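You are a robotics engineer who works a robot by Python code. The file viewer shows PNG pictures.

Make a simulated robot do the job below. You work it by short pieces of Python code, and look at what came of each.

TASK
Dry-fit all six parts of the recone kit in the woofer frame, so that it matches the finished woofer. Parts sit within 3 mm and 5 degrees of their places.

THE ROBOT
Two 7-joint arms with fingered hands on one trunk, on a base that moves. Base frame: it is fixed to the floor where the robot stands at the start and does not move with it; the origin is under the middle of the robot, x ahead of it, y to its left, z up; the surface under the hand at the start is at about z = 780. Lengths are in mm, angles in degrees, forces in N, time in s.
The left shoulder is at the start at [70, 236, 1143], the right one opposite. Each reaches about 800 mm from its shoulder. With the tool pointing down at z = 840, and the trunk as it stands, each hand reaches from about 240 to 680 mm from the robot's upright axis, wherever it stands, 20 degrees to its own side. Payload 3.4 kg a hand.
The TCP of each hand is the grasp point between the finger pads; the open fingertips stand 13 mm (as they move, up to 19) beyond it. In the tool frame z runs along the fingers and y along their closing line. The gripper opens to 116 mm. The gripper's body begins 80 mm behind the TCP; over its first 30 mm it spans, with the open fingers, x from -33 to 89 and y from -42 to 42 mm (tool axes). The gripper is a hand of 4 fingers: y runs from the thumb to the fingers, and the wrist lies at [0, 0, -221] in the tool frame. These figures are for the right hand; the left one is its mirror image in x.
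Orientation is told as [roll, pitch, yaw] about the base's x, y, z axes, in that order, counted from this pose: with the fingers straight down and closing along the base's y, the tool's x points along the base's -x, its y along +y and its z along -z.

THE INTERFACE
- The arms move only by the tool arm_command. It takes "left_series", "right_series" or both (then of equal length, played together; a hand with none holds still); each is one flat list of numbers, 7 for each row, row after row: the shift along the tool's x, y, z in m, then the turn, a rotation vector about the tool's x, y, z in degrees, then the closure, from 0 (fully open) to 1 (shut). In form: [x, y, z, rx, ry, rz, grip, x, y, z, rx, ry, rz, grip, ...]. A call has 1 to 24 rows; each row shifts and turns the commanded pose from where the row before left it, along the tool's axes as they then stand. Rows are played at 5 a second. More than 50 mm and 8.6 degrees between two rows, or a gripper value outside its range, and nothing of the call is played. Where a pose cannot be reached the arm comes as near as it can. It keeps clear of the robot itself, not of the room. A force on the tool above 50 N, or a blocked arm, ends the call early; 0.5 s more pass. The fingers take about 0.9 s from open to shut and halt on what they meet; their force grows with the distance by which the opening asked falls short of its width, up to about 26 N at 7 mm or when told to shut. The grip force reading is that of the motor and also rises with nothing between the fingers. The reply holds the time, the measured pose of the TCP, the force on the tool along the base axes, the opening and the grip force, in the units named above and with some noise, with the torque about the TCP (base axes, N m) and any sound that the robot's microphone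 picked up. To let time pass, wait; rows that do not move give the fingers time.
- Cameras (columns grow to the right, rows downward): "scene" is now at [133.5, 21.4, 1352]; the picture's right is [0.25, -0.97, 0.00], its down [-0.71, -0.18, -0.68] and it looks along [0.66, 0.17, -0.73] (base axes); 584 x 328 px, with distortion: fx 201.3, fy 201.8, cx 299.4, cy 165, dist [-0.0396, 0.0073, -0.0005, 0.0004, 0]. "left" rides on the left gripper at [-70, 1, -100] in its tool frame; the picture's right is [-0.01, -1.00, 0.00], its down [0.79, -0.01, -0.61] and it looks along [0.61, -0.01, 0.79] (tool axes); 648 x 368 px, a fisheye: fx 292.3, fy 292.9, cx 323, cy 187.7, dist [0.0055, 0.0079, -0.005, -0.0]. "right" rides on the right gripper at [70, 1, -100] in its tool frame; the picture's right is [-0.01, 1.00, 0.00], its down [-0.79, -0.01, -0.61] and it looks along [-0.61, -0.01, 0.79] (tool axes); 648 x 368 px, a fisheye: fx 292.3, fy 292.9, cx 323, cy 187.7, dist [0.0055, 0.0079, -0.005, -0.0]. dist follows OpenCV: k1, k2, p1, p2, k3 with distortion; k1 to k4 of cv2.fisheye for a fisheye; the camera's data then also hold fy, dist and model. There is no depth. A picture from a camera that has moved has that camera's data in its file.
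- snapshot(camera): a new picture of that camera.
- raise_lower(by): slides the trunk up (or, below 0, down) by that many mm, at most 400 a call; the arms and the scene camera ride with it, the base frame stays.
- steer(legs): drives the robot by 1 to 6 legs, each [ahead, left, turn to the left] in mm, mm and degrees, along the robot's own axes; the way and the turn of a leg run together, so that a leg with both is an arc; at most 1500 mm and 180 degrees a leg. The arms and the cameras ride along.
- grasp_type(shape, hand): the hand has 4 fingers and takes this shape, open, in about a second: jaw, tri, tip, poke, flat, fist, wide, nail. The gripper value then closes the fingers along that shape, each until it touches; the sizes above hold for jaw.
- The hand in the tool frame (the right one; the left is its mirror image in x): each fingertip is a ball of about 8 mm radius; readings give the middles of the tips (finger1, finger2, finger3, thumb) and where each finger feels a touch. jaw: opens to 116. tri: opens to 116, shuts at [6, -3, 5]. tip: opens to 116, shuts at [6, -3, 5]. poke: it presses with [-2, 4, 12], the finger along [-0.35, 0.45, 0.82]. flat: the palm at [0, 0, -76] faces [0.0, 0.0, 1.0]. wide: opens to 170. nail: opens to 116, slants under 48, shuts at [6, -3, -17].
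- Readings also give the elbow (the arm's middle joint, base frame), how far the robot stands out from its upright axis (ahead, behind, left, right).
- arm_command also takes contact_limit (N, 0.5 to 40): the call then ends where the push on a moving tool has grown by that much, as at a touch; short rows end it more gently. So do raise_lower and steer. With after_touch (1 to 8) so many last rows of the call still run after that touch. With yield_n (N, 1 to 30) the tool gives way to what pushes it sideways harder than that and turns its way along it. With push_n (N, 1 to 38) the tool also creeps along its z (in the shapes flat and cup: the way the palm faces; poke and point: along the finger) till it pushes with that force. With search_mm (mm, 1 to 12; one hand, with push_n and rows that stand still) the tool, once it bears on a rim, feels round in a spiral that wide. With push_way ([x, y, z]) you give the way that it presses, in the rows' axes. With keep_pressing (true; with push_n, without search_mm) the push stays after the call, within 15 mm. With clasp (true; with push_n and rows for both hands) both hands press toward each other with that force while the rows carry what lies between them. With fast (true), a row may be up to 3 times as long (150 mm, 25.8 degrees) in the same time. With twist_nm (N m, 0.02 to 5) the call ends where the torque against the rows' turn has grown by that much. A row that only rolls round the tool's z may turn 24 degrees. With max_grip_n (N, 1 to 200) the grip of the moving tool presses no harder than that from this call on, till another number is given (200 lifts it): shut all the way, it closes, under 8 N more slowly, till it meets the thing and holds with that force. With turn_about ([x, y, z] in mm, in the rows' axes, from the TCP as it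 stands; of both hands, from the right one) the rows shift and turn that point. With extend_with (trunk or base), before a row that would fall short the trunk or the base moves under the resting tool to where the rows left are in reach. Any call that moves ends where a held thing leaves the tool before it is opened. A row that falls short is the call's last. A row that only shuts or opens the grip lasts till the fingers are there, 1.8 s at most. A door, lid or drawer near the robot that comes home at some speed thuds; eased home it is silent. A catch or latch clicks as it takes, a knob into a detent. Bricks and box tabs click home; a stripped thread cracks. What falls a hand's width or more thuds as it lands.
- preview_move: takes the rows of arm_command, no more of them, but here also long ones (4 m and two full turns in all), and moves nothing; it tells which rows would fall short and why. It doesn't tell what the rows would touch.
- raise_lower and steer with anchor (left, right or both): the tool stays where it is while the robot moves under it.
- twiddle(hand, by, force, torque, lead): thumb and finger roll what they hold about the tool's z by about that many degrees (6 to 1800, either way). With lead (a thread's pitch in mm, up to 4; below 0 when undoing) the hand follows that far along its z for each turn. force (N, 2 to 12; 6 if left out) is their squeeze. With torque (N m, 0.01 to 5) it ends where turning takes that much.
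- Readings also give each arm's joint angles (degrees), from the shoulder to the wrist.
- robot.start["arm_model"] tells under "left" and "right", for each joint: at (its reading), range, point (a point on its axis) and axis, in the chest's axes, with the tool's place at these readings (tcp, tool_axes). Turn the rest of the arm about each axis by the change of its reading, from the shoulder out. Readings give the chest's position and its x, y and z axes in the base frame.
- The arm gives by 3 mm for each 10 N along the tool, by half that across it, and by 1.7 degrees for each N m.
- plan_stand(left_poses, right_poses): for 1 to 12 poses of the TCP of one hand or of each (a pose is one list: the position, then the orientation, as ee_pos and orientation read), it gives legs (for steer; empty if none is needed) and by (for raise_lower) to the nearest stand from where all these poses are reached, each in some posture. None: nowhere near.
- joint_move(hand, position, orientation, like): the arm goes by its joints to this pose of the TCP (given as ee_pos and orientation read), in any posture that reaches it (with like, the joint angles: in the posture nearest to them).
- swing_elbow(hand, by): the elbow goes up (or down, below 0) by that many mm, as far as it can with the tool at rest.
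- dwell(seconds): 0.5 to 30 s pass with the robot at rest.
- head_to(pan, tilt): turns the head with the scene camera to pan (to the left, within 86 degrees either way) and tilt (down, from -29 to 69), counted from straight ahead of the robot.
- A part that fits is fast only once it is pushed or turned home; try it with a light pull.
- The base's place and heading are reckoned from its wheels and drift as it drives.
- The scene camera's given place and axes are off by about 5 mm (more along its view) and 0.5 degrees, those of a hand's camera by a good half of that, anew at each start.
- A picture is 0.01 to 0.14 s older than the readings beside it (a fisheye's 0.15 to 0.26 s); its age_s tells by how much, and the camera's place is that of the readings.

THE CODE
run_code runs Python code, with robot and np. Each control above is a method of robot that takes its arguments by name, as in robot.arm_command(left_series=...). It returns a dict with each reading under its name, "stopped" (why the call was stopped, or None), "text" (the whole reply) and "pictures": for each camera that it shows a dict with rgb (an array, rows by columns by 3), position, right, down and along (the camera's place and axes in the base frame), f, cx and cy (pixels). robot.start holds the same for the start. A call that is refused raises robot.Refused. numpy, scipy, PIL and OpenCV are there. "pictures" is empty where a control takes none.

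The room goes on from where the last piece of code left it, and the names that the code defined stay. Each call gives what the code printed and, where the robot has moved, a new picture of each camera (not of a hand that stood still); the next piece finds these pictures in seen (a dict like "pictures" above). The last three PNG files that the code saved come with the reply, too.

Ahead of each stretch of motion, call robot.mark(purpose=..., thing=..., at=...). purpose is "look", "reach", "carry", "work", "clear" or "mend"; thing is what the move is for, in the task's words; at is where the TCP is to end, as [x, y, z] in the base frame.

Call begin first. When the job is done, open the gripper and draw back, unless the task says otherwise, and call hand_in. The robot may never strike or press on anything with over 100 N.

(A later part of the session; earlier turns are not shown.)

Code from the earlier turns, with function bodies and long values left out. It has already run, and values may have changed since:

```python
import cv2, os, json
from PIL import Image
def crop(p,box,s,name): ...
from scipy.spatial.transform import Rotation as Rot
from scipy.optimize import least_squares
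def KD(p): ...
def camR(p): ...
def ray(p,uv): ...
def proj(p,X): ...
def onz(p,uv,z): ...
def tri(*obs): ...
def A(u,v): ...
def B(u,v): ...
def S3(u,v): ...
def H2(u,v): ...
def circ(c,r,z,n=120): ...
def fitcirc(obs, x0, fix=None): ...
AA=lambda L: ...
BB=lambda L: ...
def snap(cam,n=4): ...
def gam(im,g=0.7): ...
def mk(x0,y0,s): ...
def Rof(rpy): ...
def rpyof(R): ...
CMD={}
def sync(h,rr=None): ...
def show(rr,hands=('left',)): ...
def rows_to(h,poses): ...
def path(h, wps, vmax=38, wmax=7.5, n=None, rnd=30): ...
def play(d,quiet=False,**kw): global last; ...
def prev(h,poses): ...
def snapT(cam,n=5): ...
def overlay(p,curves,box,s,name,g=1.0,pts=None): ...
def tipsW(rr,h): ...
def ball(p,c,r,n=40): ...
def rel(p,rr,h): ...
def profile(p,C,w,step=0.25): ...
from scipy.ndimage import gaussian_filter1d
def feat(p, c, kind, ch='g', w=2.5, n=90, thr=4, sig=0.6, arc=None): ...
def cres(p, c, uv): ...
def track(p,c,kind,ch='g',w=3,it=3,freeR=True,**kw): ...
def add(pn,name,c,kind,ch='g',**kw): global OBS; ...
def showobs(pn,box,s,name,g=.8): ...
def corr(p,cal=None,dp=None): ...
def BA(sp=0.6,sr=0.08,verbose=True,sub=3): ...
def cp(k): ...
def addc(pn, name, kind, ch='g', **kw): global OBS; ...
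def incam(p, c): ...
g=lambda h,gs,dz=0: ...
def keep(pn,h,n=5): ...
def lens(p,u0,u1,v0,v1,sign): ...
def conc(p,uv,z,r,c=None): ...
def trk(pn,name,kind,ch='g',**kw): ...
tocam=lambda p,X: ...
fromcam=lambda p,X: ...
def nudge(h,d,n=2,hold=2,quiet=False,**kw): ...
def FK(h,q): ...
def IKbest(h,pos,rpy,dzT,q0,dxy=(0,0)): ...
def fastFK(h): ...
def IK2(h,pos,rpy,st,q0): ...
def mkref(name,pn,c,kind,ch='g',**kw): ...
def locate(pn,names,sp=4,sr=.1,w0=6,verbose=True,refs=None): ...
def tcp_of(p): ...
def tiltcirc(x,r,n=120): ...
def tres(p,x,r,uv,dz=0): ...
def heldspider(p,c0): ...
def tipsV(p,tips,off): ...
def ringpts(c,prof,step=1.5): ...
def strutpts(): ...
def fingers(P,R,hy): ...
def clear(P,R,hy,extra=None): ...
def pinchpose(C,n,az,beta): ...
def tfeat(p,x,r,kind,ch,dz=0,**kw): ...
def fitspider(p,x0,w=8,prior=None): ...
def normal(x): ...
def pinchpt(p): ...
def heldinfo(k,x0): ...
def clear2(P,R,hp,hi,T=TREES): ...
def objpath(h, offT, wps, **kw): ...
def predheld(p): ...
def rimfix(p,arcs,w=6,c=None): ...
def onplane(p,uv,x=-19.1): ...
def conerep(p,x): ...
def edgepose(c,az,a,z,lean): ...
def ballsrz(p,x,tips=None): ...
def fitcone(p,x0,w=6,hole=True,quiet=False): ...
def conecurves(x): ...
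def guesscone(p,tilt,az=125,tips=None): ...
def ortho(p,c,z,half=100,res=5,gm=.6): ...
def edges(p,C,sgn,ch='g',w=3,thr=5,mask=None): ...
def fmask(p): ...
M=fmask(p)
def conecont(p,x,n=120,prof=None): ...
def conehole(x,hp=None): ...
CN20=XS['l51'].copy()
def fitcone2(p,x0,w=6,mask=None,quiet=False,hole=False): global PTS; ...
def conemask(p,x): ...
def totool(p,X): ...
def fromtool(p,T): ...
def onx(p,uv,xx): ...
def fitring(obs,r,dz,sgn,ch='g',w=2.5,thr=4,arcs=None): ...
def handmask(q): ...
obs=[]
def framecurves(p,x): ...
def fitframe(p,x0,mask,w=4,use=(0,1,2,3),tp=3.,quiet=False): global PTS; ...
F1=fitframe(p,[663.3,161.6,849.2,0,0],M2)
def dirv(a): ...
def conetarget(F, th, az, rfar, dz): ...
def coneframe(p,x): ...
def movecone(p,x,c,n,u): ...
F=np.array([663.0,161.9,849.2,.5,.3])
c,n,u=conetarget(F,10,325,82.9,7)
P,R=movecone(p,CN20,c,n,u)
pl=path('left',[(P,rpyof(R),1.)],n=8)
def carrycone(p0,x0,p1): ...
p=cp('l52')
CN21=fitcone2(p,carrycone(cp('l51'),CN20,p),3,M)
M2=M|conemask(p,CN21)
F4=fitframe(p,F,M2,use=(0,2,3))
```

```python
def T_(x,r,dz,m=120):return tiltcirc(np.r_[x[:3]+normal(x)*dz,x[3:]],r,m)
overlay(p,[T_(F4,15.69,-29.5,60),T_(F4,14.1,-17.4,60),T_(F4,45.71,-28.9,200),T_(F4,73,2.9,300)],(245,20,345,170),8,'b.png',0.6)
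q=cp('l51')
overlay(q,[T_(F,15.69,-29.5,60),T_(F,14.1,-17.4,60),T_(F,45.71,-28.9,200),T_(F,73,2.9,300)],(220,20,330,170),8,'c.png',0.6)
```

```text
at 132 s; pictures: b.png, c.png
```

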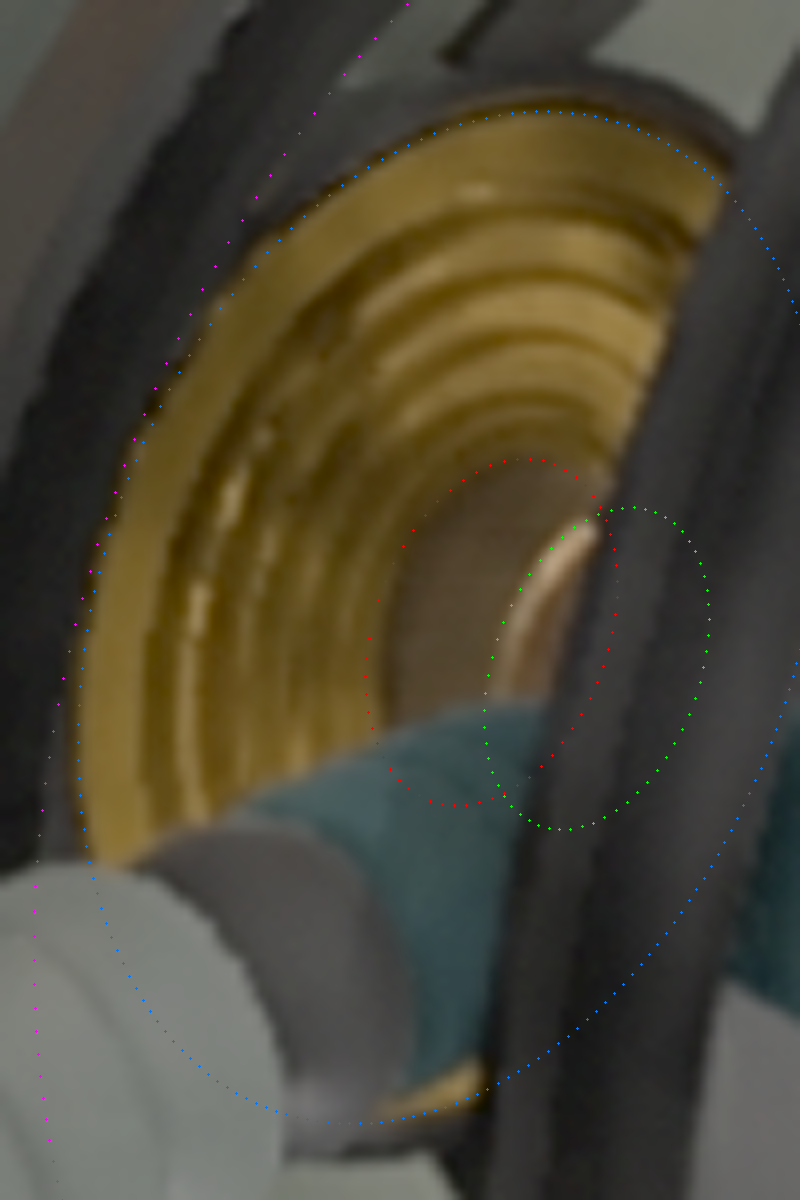

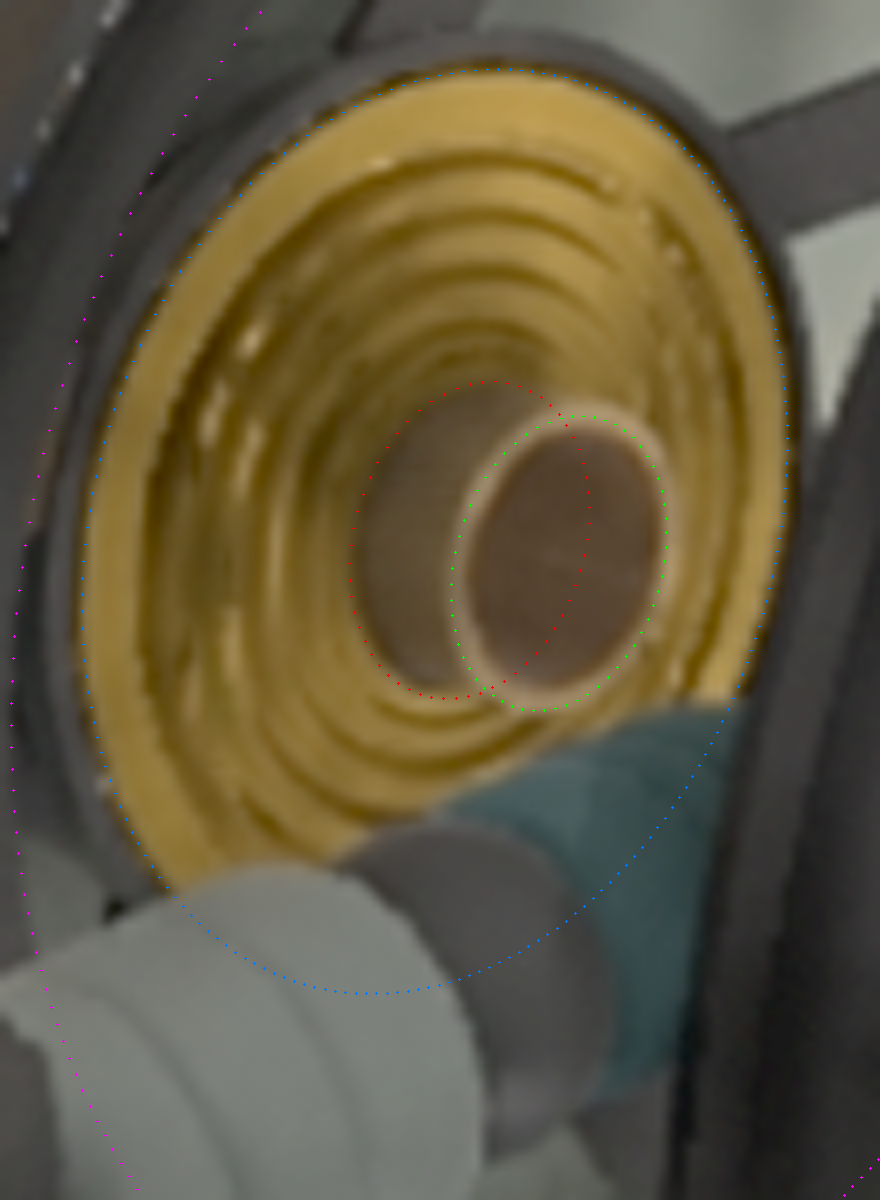

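```python
FP=np.array([45.7,-28.9,-1.5,14.1,-17.4,88.1,0.,8.5,2.9])
def framecurves(p,x,fp=None):
    rs,zs,ts,rc,zc,ro,zb,zt,zr=FP if fp is None else fp
    def sw(r,za,zb_,m):
        A=T_(x,r,za,m);B=T_(x,r,zb_,m);e=(T_(x,1,0,m)-x[:3]);near=(e@(p['position']-x[:3]))>r;return np.where(near[:,None],A,B)
    return [sw(rs,zs+ts,zs,160),T_(x,rc,zc,80),sw(ro,zb,zt,240),sw(73,zr,0,240)]
def ridge(p,C,w,thr,mask,sg=1):
    U,N,s,V,ok=profile(p,C,w+3);v=V.mean(-1);n=len(C)
    F=-gaussian_filter1d(v,3.6,axis=1,order=2)*16*sg
    F2=np.where(np.abs(s)<=w,F,-1e9);i=F2.argmax(1);k=np.arange(n)
    a,b,d=F[k,i-1],F[k,i],F[k,i+1];off=s[i]+0.125*(a-d)/np.minimum(a-2*b+d,-1e-9)
    ok&=(b>thr)&(b>=a)&(b>=d);Q=U+N*off[:,None]
    if mask is not None:ok&=~mask[np.clip(Q[:,1].round().astype(int),0,mask.shape[0]-1),np.clip(Q[:,0].round().astype(int),0,mask.shape[1]-1)]
    return k[ok],Q[ok],N[ok]
def frameedges(p,x,mask,ww,use=(0,1,2,3)):
    C=framecurves(p,x);spec=[(-1,'y',5),None,(1,'g',2.5),(-1,'g',5)]
    return {i:(ridge(p,C[1],ww,3,mask) if i==1 else edges(p,C[i],spec[i][0],spec[i][1],ww,spec[i][2],mask)) for i in use}
def fparts(p,x,E,fp=None):
    C=framecurves(p,x,fp);return {i:((proj(p,C[i][e_[0]])-e_[1])*e_[2]).sum(1) for i,e_ in E.items() if len(e_[0])}
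V4=[(cp('l31'),obs[2][2],np.r_[obs[2][1][:3],0,0]),(cp('l32'),obs[3][2],np.r_[obs[3][1][:3],0,0]),(cp('l51'),M|conemask(cp('l51'),CN20),F),(cp('l52'),M|conemask(cp('l52'),CN21),F4+[.5,0,1,0,0])]
xs=np.array([v[2] for v in V4])
for ww in [3,2,1.5,1.2]:
    Es=[frameedges(q,x,m,ww) for (q,m,_),x in zip(V4,xs)]
    def f(v):
        fp=v[:9];X=v[9:].reshape(-1,5)
        return np.concatenate([np.concatenate(list(fparts(q,x,E,fp).values())) for (q,m,_),x,E in zip(V4,X,Es)]+[X[:,3:].ravel()*.5,(fp-[45.7,-28.9,-1.5,14.1,-17.4,88.1,0.,8.5,2.9])*.2])
    s=least_squares(f,np.r_[FP,xs.ravel()],loss='cauchy',f_scale=.3);FP=s.x[:9];xs=s.x[9:].reshape(-1,5)
print(FP);print(xs)
for (q,m,_),x,E in zip(V4,xs,Es):print({i:(len(v),float(np.median(v).round(2)),float(np.median(np.abs(v)).round(2))) for i,v in fparts(q,x,E).items()})
print('cone-frame l51',CN20[:3]-xs[2,:3],'l52',CN21[:3]-xs[3,:3])
overlay(p,framecurves(p,xs[3]),(215,0,345,250),5,'b.png',0.6,np.vstack([e_[1] for e_ in Es[3].values()]))
```

```text
[ 45.42 -28.39  -0.91  14.38 -16.78  87.85   0.33   6.9    3.19]
[[657.1  162.88 846.66  -0.44   0.18]
 [657.87 163.49 847.44  -0.31  -0.1 ]
 [662.77 162.36 849.61   0.45   0.48]
 [660.44 162.45 849.21   0.44   0.55]]
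{0: (116, 0.05, 0.14), 1: (35, -0.19, 0.28), 2: (114, -0.03, 0.21), 3: (94, -0.02, 0.15)}
{0: (134, -0.03, 0.13), 1: (46, 0.05, 0.25), 2: (105, -0.02, 0.2), 3: (97, 0.0, 0.17)}
{0: (91, 0.02, 0.07), 1: (60, 0.09, 0.17), 2: (34, -0.04, 0.2), 3: (3, -0.02, 0.05)}
{0: (55, -0.04, 0.13), 1: (10, 0.19, 0.19), 2: (24, 0.06, 0.21), 3: (17, 0.01, 0.18)}
cone-frame l51 [-3.11 -0.5  61.33] l52 [ 4.11 -2.28 26.59]
at 132 s; pictures: b.png
```

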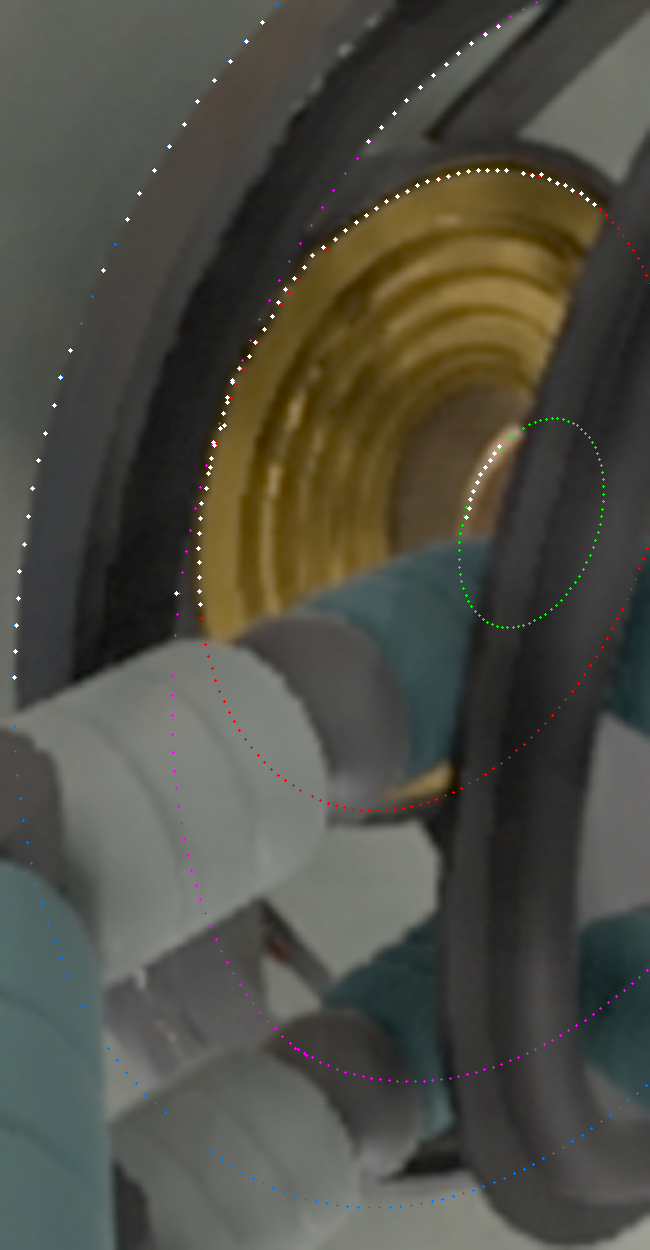

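```python
F5=xs[3].copy()
keep('s6','scene',12);s=cp('s6')
sm=np.zeros(s['rgb'].shape[:2],np.uint8);cv2.fillPoly(sm,[np.array([(0,200),(225,215),(243,232),(243,247),(232,262),(0,300)],np.int32)],1);sm=sm>0
def shiftfit(s,curves,Es,x0):
    # only the shift across the view is fitted
    d=x0[:3]-s['position'];d/=np.linalg.norm(d);a=np.cross(d,[0,0,1.]);a/=np.linalg.norm(a);b=np.cross(d,a)
    f=lambda v:np.concatenate([((proj(s,C[e_[0]]+a*v[0]+b*v[1])-e_[1])*e_[2]).sum(1)-v[2]*sg for (C,sg),e_ in zip(curves,Es) if len(e_[0])]+[[v[2]*.5]])
    r=least_squares(f,[0,0,0.],loss='cauchy',f_scale=.2);return a*r.x[0]+b*r.x[1],r.x,np.median(np.abs(r.fun)),np.sqrt(np.diag(np.linalg.inv(r.jac.T@r.jac)))*.15
xc=CN21.copy();xf=F5.copy()
for it in range(3):
    I,O=conecont(s,xc,120);E1=edges(s,I,-1,'g',2.5 if it==0 else 1.2,2,sm)
    d,v,m_,sd=shiftfit(s,[(I,1)],[E1],xc);xc[:3]+=d
    Cf=framecurves(s,xf)[2];E2=edges(s,Cf,1,'g',2.5 if it==0 else 1.2,4,sm|(cv2.erode(conemask(s,xc).astype(np.uint8),np.ones((3,3),np.uint8))>0))
    d2,v2,m2,sd2=shiftfit(s,[(Cf,1)],[E2],xf);xf[:3]+=d2
print('cone',xc[:3]-CN21[:3],v,m_,sd,len(E1[0]));print('frame',xf[:3]-F5[:3],v2,m2,sd2,len(E2[0]))
overlay(s,[*conecont(s,xc),framecurves(s,xf)[2],conehole(xc),T_(xf,14.1,-17,40)],(210,195,295,270),12,'b.png',0.6,np.vstack([E1[1],E2[1]]))
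```

```text
cone [-2.51  0.99 -0.76] [ 0.   -0.    0.13] 0.05256207620324485 [0.11 0.08 0.02] 90
frame [-0.96 -1.11 -0.73] [0.02 0.11 0.29] 0.10109409706802377 [0.14 0.32 0.08] 91
at 132 s; pictures: b.png
```

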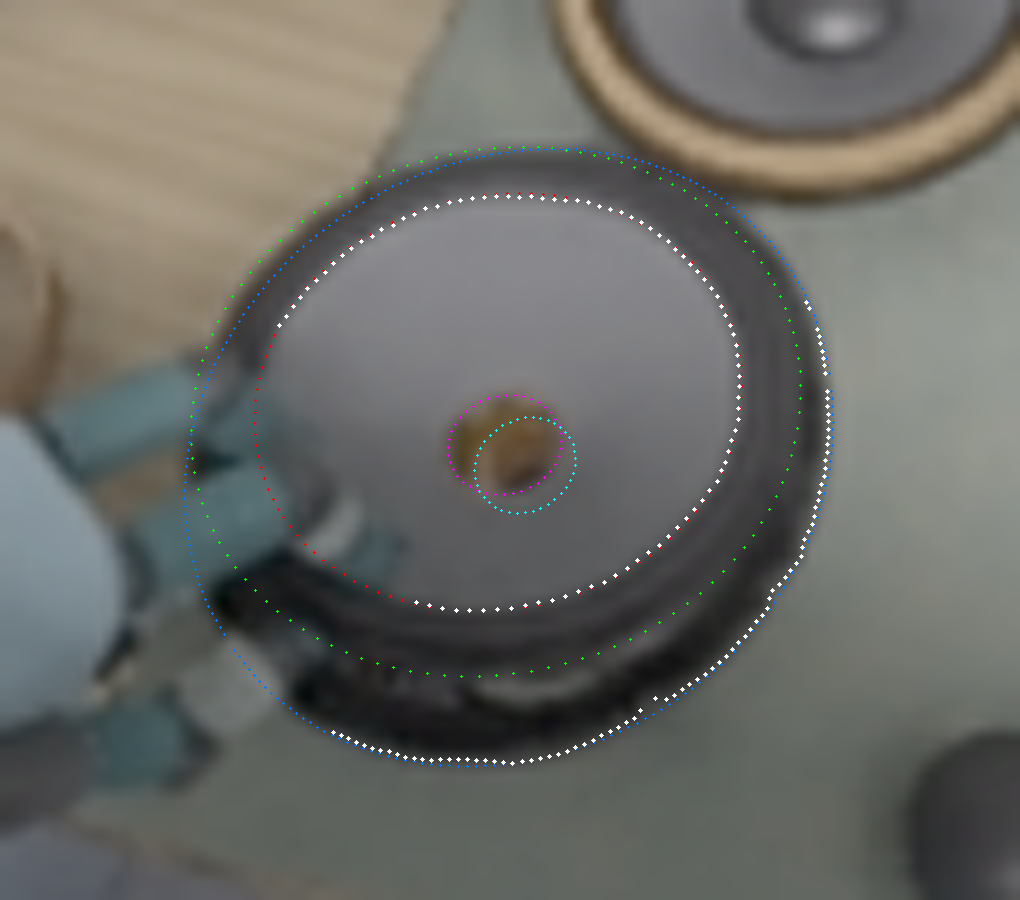

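```python
PH=np.array([17.9,27.7,46.6,56.1,58.3]);CY=np.array([-66.1,-60.9,-45.05,-35.6,-33.6]);CZ=np.array([30.3,38.5,53.1,55.25,56.3])
def relpose(phi):return np.array([0.7,np.interp(phi,PH,CY),np.interp(phi,PH,CZ)])
def straighten(P,R,phi0,phi):
    c=P+R@relpose(phi0);R2=R@Rot.from_rotvec([np.radians(phi-phi0),0,0]).as_matrix()
    return c-R2@relpose(phi),R2
P1=CMD['left']['p']+[0.3,-1.3,-7.6];R1=CMD['left']['R'].copy()
P2,R2=straighten(P1,R1,58.3,30);print(P2,rpyof(R2))
pl1=[(CMD['left']['p']+(P1-CMD['left']['p'])*t,R1,1.) for t in (.35,.75,1)]
pl2=[(*straighten(P1,R1,58.3,58.3-28.3*t),1.) for t in (.05,.14,.26,.38,.5,.62,.74,.86,.95,1)]
prev('left',pl1+pl2)
```

```text
[608.1  198.84 885.52] [-19.43   1.38  56.66]
every row is in reach
left fingertips at the last pose, as now bent (base frame): [[614.0, 218.0, 880.0], [593.0, 187.0, 881.0], [604.0, 179.0, 886.0], [625.0, 210.0, 885.0]]
at 132 s; pictures: scene
```

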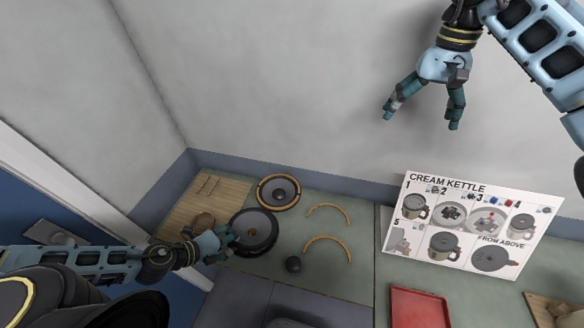

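```python
robot.mark(purpose='carry',thing='cone',at=list(map(float,P2)))
r=play({'left':pl1},quiet=True,contact_limit=3);print(r['stopped'],r['left_wrist_force'])
if not r['stopped']:
    r=play({'left':pl2+[pl2[-1]]*3},contact_limit=3,max_grip_n=3)
p=keep('l53','left');Image.fromarray(gam(p['rgb'],.7)).resize((1296,736),Image.LANCZOS).save('a.png')
```

```text
left measured-commanded [-0.29  0.67  1.04]
None [-0.3, 0.4, 0.0]
t 136.0 stopped: None
   left_ee_pos: [608.4, 198.6, 885.8]
   left_orientation: [-19.7, 1.5, 56.7]
   left_wrist_force: [1.4, -0.8, 1.6]
   left_mean force: [0.55, -0.02, 1.53]
   left_wrist_torque: [-0.13, -0.2, -0.01]
   left_width: 7.7
   left_grasp_force: 2.5
   left_shape: jaw
   left_fingertips: [[-18.2, 9.9, 3.9], [19.0, 11.6, 4.3], [18.7, -9.8, 3.6], [-17.5, -8.7, 3.0]]
   left_touch: [[-17.2, 14.6, -9.2], [17.2, 14.1, -9.1], [19.3, -4.1, 5.4], [-19.6, -4.5, 6.1]]
   left_joint angles: [66.0, 90.6, -111.6, 136.0, 42.5, -42.3, -145.5]
   left_elbow: [399.4, 453.2, 1261.6]
   left joints allow a turn about the tool's z of: [20.0, -310.0]
left measured-commanded [ 0.3  -0.24  0.28]
at 136 s; pictures: scene, left, a.png
```

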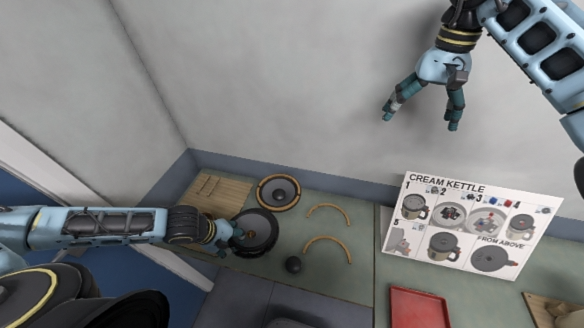

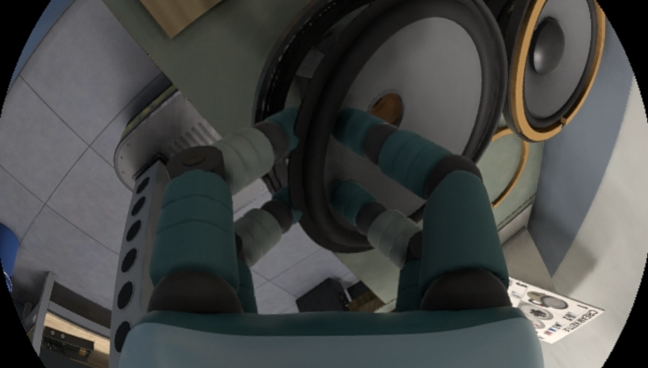

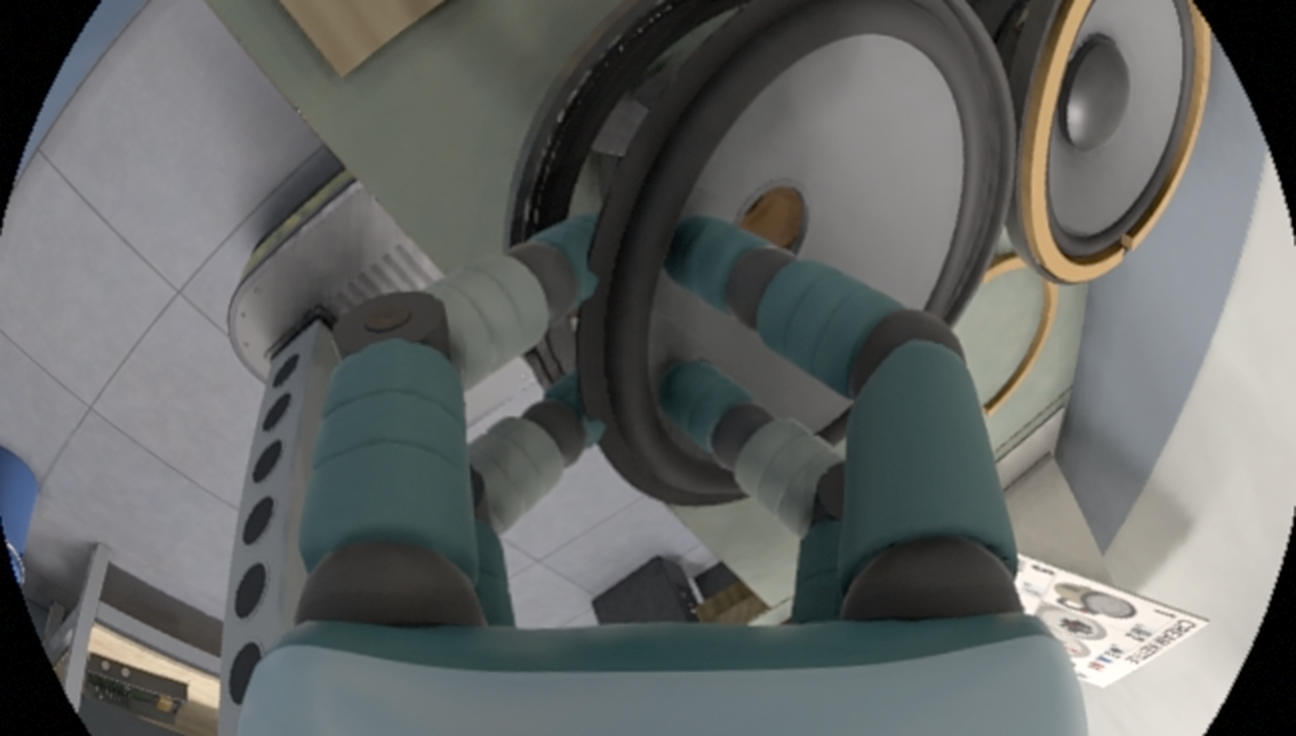

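```python
p=cp('l53')
def fmask2(p):
    m=np.zeros(p['rgb'].shape[:2],np.uint8)
    for poly in [[(120,368),(145,300),(163,150),(212,136),(285,104),(303,104),(303,150),(304,230),(250,275),(255,368)],[(330,104),(365,104),(450,150),(485,175),(530,368),(395,368),(400,270),(328,215),(326,180),(330,145)]]:
        cv2.fillPoly(m,[np.array(poly,np.int32)],1)
    return m>0
M=fmask2(p)
x0=CN21.copy();x0[2]-=7
for dzz,dt in [(0,0),(3,1.2),(6,1.35)]:
    x=x0.copy();x[2]+=dzz;x[3:]*=max(dt,1);x=fitcone2(p,x,10,M)
CN22=x;conerep(p,x);ballsrz(p,x)
def fitframe(p,x0,mask,w=3,use=(0,1,2,3),t0=(0,0),tp=.5):
    x=np.array(x0,float)
    for ww in [w,2,1.5,1.2]:
        E=frameedges(p,x,mask,ww,use)
        s=least_squares(lambda x:np.r_[np.concatenate(list(fparts(p,x,E).values())),(x[3:]-t0)*tp],x,loss='cauchy',f_scale=.3);x=s.x
    print('  frame',x,{i:(len(v),float(np.median(np.abs(v)).round(2))) for i,v in fparts(p,x,E).items()},'sd',np.sqrt(np.diag(np.linalg.inv(s.jac.T@s.jac)))*.3)
    global PTS;PTS=np.vstack([e_[1] for e_ in E.values()]);return x
M2=M|conemask(p,CN22)
F6=fitframe(p,F5,M2,5,use=(2,3))
overlay(p,framecurves(p,F6)[1:]+list(conecont(p,CN22))+[conehole(CN22)],(240,0,530,270),4,'b.png',0.6,PTS)
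crop(gam(p['rgb'],.6),(360,80,415,135),16,'c.png')
```

```text
cone [660.67 162.77 873.85   3.8    9.38] [72, 60] 0.49 tilt 10.1
  cone [662.59 158.51 874.29   5.04  10.89] [28, 55] 0.33 tilt 12.0
  cone [660.68 162.78 873.85   3.79   9.38] [72, 60] 0.48 tilt 10.1
centre in tool [ -0.52 -54.54  33.87] normal in tool [ -0.35 -28.28 -49.84]
balls r,z [[70.9, -9.5], [72.6, -11.0], [55.1, 0.2], [55.5, 0.4]]
  frame [660.49 162.24 848.82  -1.42  -1.11] {2: (40, 0.1), 3: (27, 0.08)} sd [0.13 0.14 0.35 0.32 0.28]
at 136 s; pictures: b.png, c.png
```

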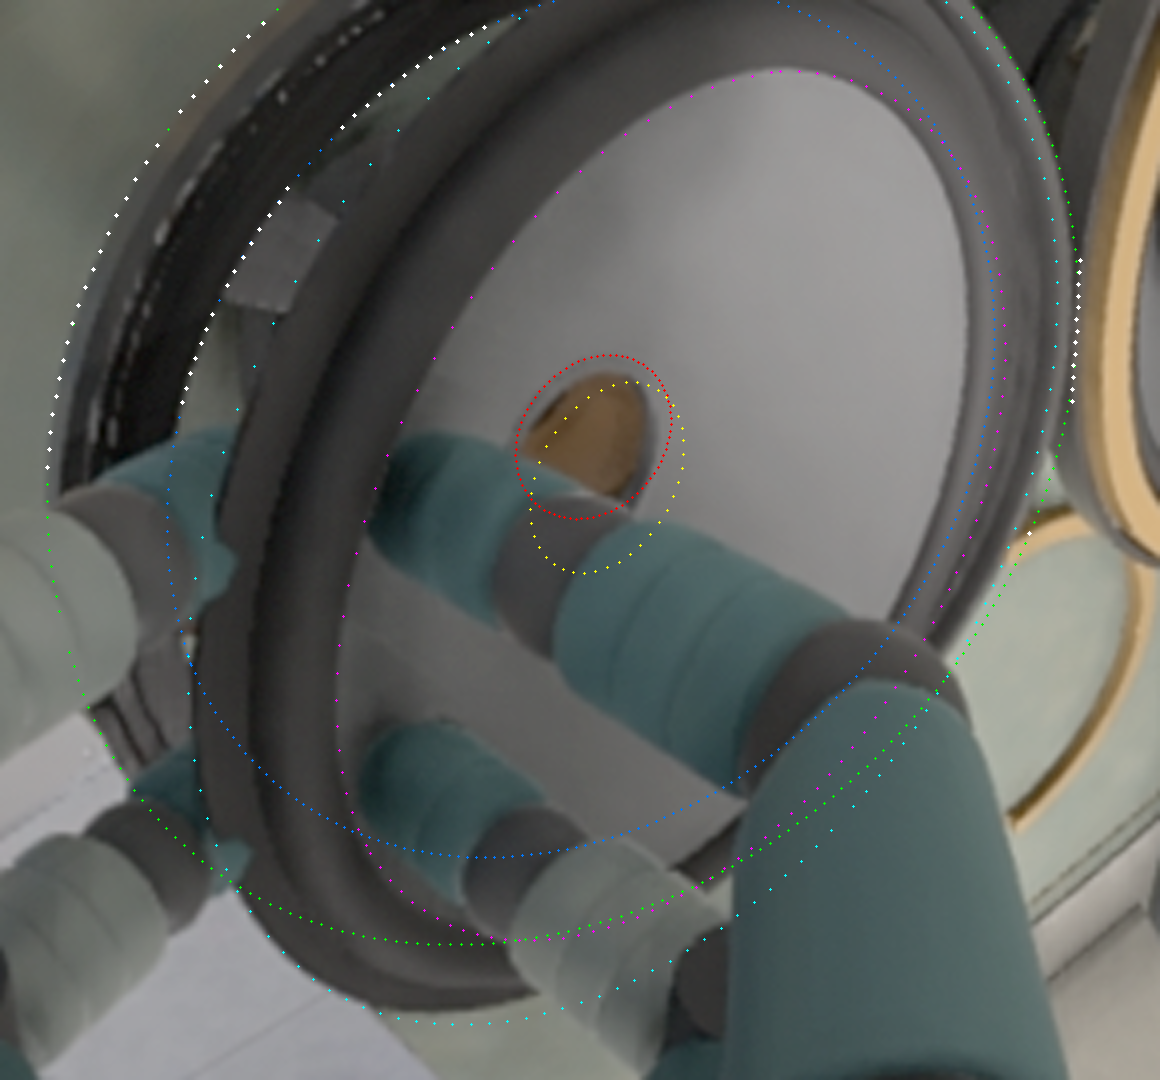

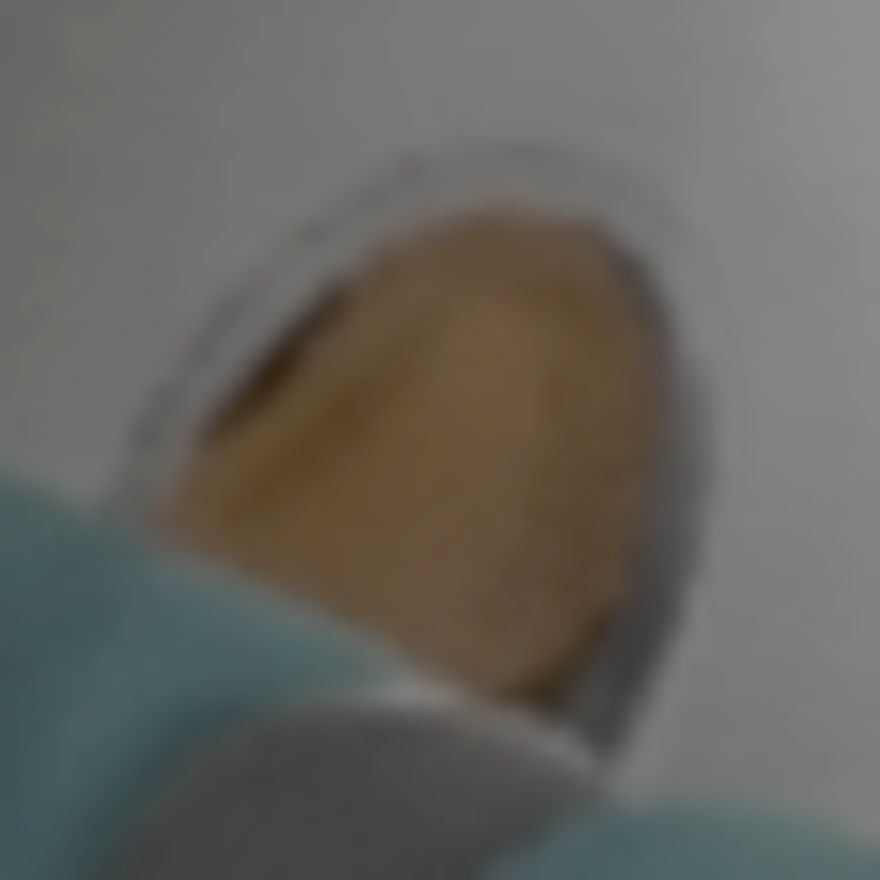

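```python
def fitpts(p,x0,inner,outer):
    def f(x):
        I,O=conecont(p,x,720);o=[]
        for C,pts in((I,inner),(O,outer)):
            U=proj(p,C)
            for q in pts:
                i=np.linalg.norm(U-q,axis=1).argmin();t=U[(i+1)%720]-U[i-1];t/=np.linalg.norm(t);o.append(t[0]*(q[1]-U[i,1])-t[1]*(q[0]-U[i,0]))
        return np.array(o)
    s=least_squares(f,x0,diff_step=1e-4);print(s.x,np.abs(s.fun).max());return s.x
cv=lambda L,x0,y0,s:[((u+.5)/s-.5+x0,(v+.5)/s-.5+y0) for u,v in L]
x=fitpts(p,CN22,cv([(785,67),(970,320),(900,600),(500,250),(337,680),(920,150)],240,0,4),cv([(420,1012),(285,330),(270,940),(400,140)],240,0,4))
CN22=fitcone2(p,x,3,M,hole=-1);conerep(p,CN22);ballsrz(p,CN22)
M2=M|conemask(p,CN22)
F6=fitframe(p,F5,M2,5,use=(2,3),tp=2)
print('cone-frame',CN22[:3]-F6[:3])
overlay(p,framecurves(p,F6)[1:]+list(conecont(p,CN22))+[conehole(CN22)],(240,0,530,270),4,'b.png',0.6,PTS)
```

```text
[659.98 162.77 869.75   6.6   11.73] 1.4516704146631942
  cone [659.69 163.2  869.77   6.98  11.78] [93, 31, 8] 0.11 tilt 13.7
centre in tool [ -0.46 -52.17  37.36] normal in tool [  0.97 -31.48 -47.87]
balls r,z [[70.0, -10.2], [71.7, -10.8], [54.9, 1.5], [55.4, 0.8]]
  frame [659.85 162.   847.63  -1.21   0.95] {2: (82, 0.17), 3: (28, 0.09)} sd [0.1  0.11 0.27 0.09 0.16]
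cone-frame [-0.15  1.2  22.14]
at 136 s; pictures: b.png
```

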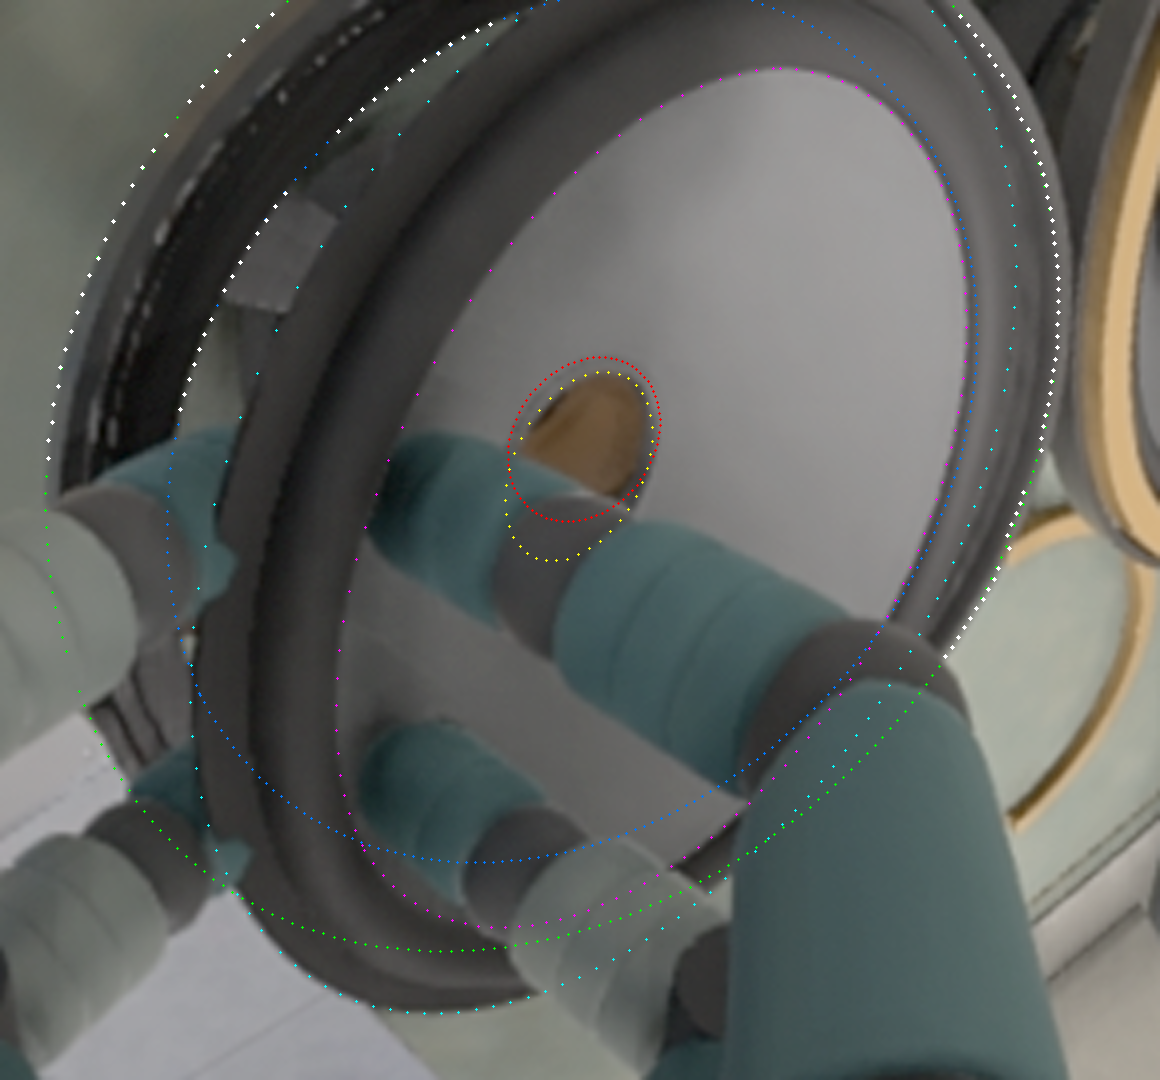

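```python
FP[7]=8.5;FP[5]=88.0
F6=fitframe(p,[660.3,162.3,848.8,0,0],M2,2.5,use=(2,3),tp=2)
print('cone-frame',CN22[:3]-F6[:3])
overlay(p,[T_(F6,13.3,-17,80),T_(F6,15.2,-17,80),conehole(CN22),T_(F6,13.1,-38,60)],(360,80,415,135),16,'c.png',0.6)
overlay(p,[T_(F6,88,8.5,240),T_(F6,85,8.5,240),T_(F6,81.2,4.6,240),T_(CN22,80.1,0,200)],(440,0,530,180),6,'b.png',0.6,PTS)
```

```text
frame [661.36 162.52 846.07   1.11  -2.03] {2: (56, 0.2), 3: (28, 0.08)} sd [0.12 0.14 0.31 0.13 0.19]
cone-frame [-1.67  0.68 23.7 ]
at 136 s; pictures: c.png, b.png
```

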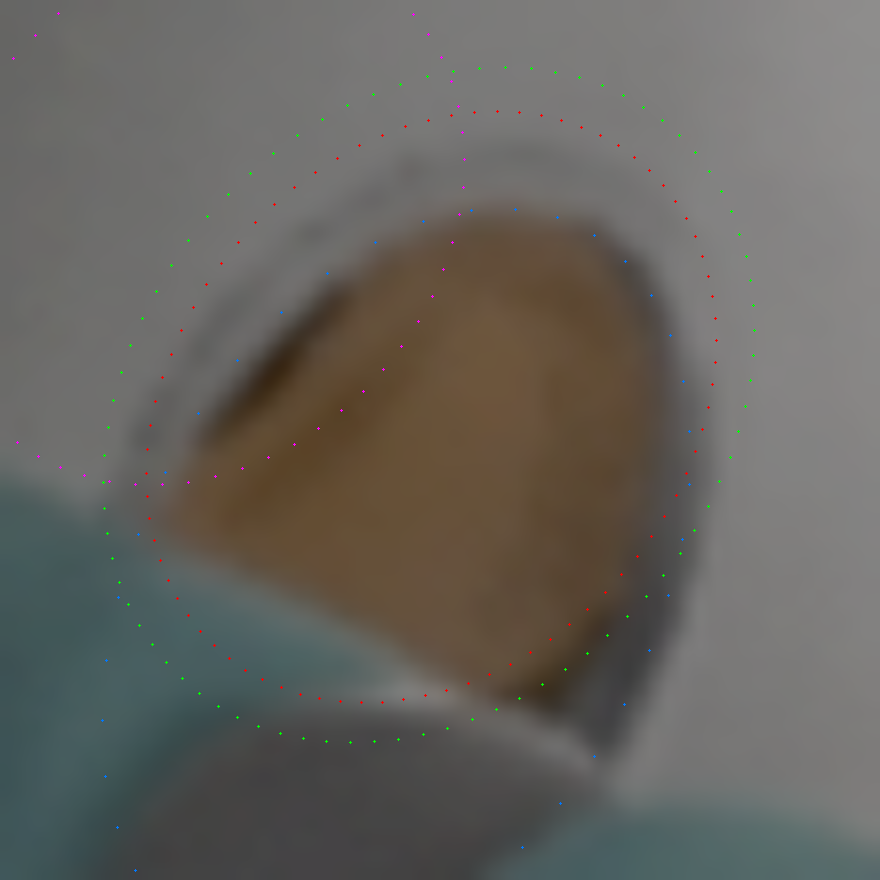

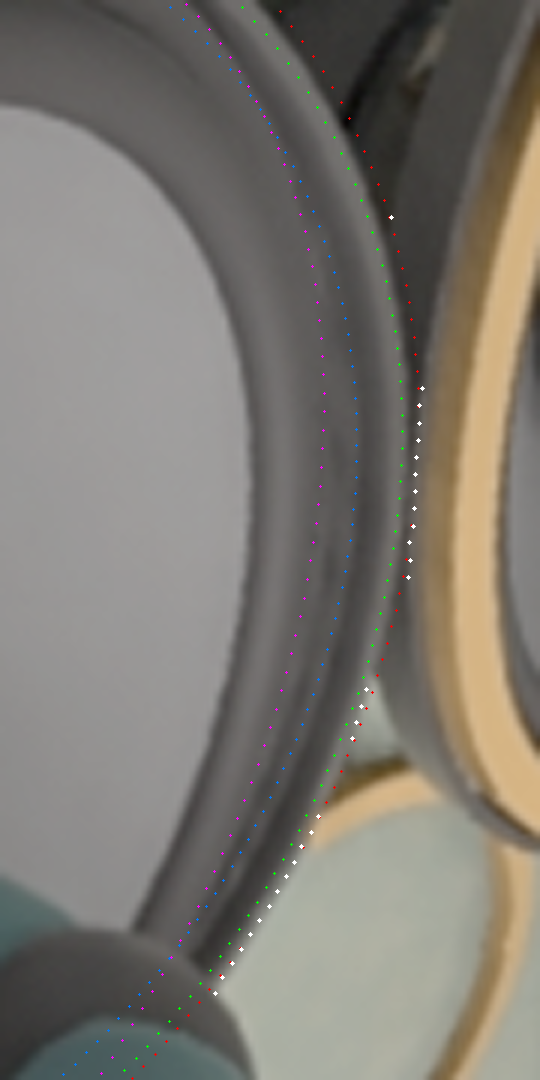

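```python
def fitframe2(p,x0,mask,w=3,tp=1.,t0=(0,0),coil=None,quiet=False):
    x=np.array(x0,float)
    def cur(x):
        C=framecurves(p,x);return [C[2],C[3],T_(x,85.3,8.55,240),T_(x,84.1,4.95,240)]
    for ww in [w,2,1.5,1.2]:
        C=cur(x);e=T_(x,1,0,240)-x[:3];a=e@(p['position']-x[:3])
        E=[edges(p,C[0],1,'g',ww,3,mask),edges(p,C[1],-1,'g',ww,5,mask),edges(p,C[2],1,'g',ww,2,mask),edges(p,C[3],-1,'g',min(ww,1.5),2,mask)]
        for i,sel in enumerate([a>30,a>-1e9,a<0,a<0]):
            k=sel[E[i][0]];E[i]=tuple(v[k] for v in E[i])
        parts=lambda x:[((proj(p,C_[e_[0]])-e_[1])*e_[2]).sum(1) if len(e_[0]) else np.zeros(0) for C_,e_ in zip(cur(x),E)]
        s=least_squares(lambda x:np.r_[np.concatenate(parts(x)),(x[3:]-t0)*tp],x,loss='cauchy',f_scale=.3);x=s.x
    if not quiet:print('  frame',x,[(len(v),float(np.median(np.abs(v)).round(2)) if len(v) else 0) for v in parts(x)],'sd',np.sqrt(np.diag(np.linalg.inv(s.jac.T@s.jac)))*.3)
    global PTS;PTS=np.vstack([e_[1] for e_ in E]);return x
F6=fitframe2(p,[660.3,162.3,848.,0,0],M2)
print('cone-frame',CN22[:3]-F6[:3])
overlay(p,[T_(F6,13.3,-17,80),T_(F6,15.2,-17,80),conehole(CN22),T_(F6,13.1,-38,60)],(360,80,415,135),16,'c.png',0.6)
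overlay(p,[T_(F6,88,8.5,240),T_(F6,85,8.5,240),T_(F6,81.2,4.6,240),T_(CN22,80.1,0,200)],(240,0,530,200),5,'b.png',0.6,PTS)
def lay(x,F):
    RF=Rot.from_rotvec(np.radians([F[3],F[4],0])).as_matrix();c=RF.T@(x[:3]-F[:3]);n=RF.T@normal(x);d=n*[1,1,0];d/=np.linalg.norm(d);th=np.arccos(n[2])
    u=d*np.cos(th)-[0,0,np.sin(th)];far=c+u*80.1-n*1.4;nk=c-n*31;t=np.cross([0,0,1.],d)
    print('tilt %.1f toward %.0f; far edge r %.1f z %.1f; near edge r %.1f z %.1f; neck offset along %.1f across %.1f (xy %s), neck z far %.1f near %.1f (coil top -17)'%(np.degrees(th),np.degrees(np.arctan2(d[1],d[0]))%360,np.hypot(*far[:2]),far[2],np.hypot(*(far-u*160.2)[:2]),(far-u*160.2)[2],nk@d,nk@t,nk[:2].round(1),nk[2]-15.5*np.sin(th),nk[2]+15.5*np.sin(th)))
lay(CN22,F6)
```

```text
frame [660.61 162.03 846.12   0.    -0.33] [(24, 0.08), (28, 0.1), (40, 0.14), (38, 0.09)] sd [0.09 0.12 0.29 0.08 0.19]
cone-frame [-0.91  1.17 23.66]
tilt 14.0 toward 330; far edge r 76.1 z 3.0; near edge r 79.3 z 41.6; neck offset along -8.7 across 0.6 (xy [-7.3  4.9]), neck z far -10.2 near -2.7 (coil top -17)
at 136 s; pictures: c.png, b.png
```

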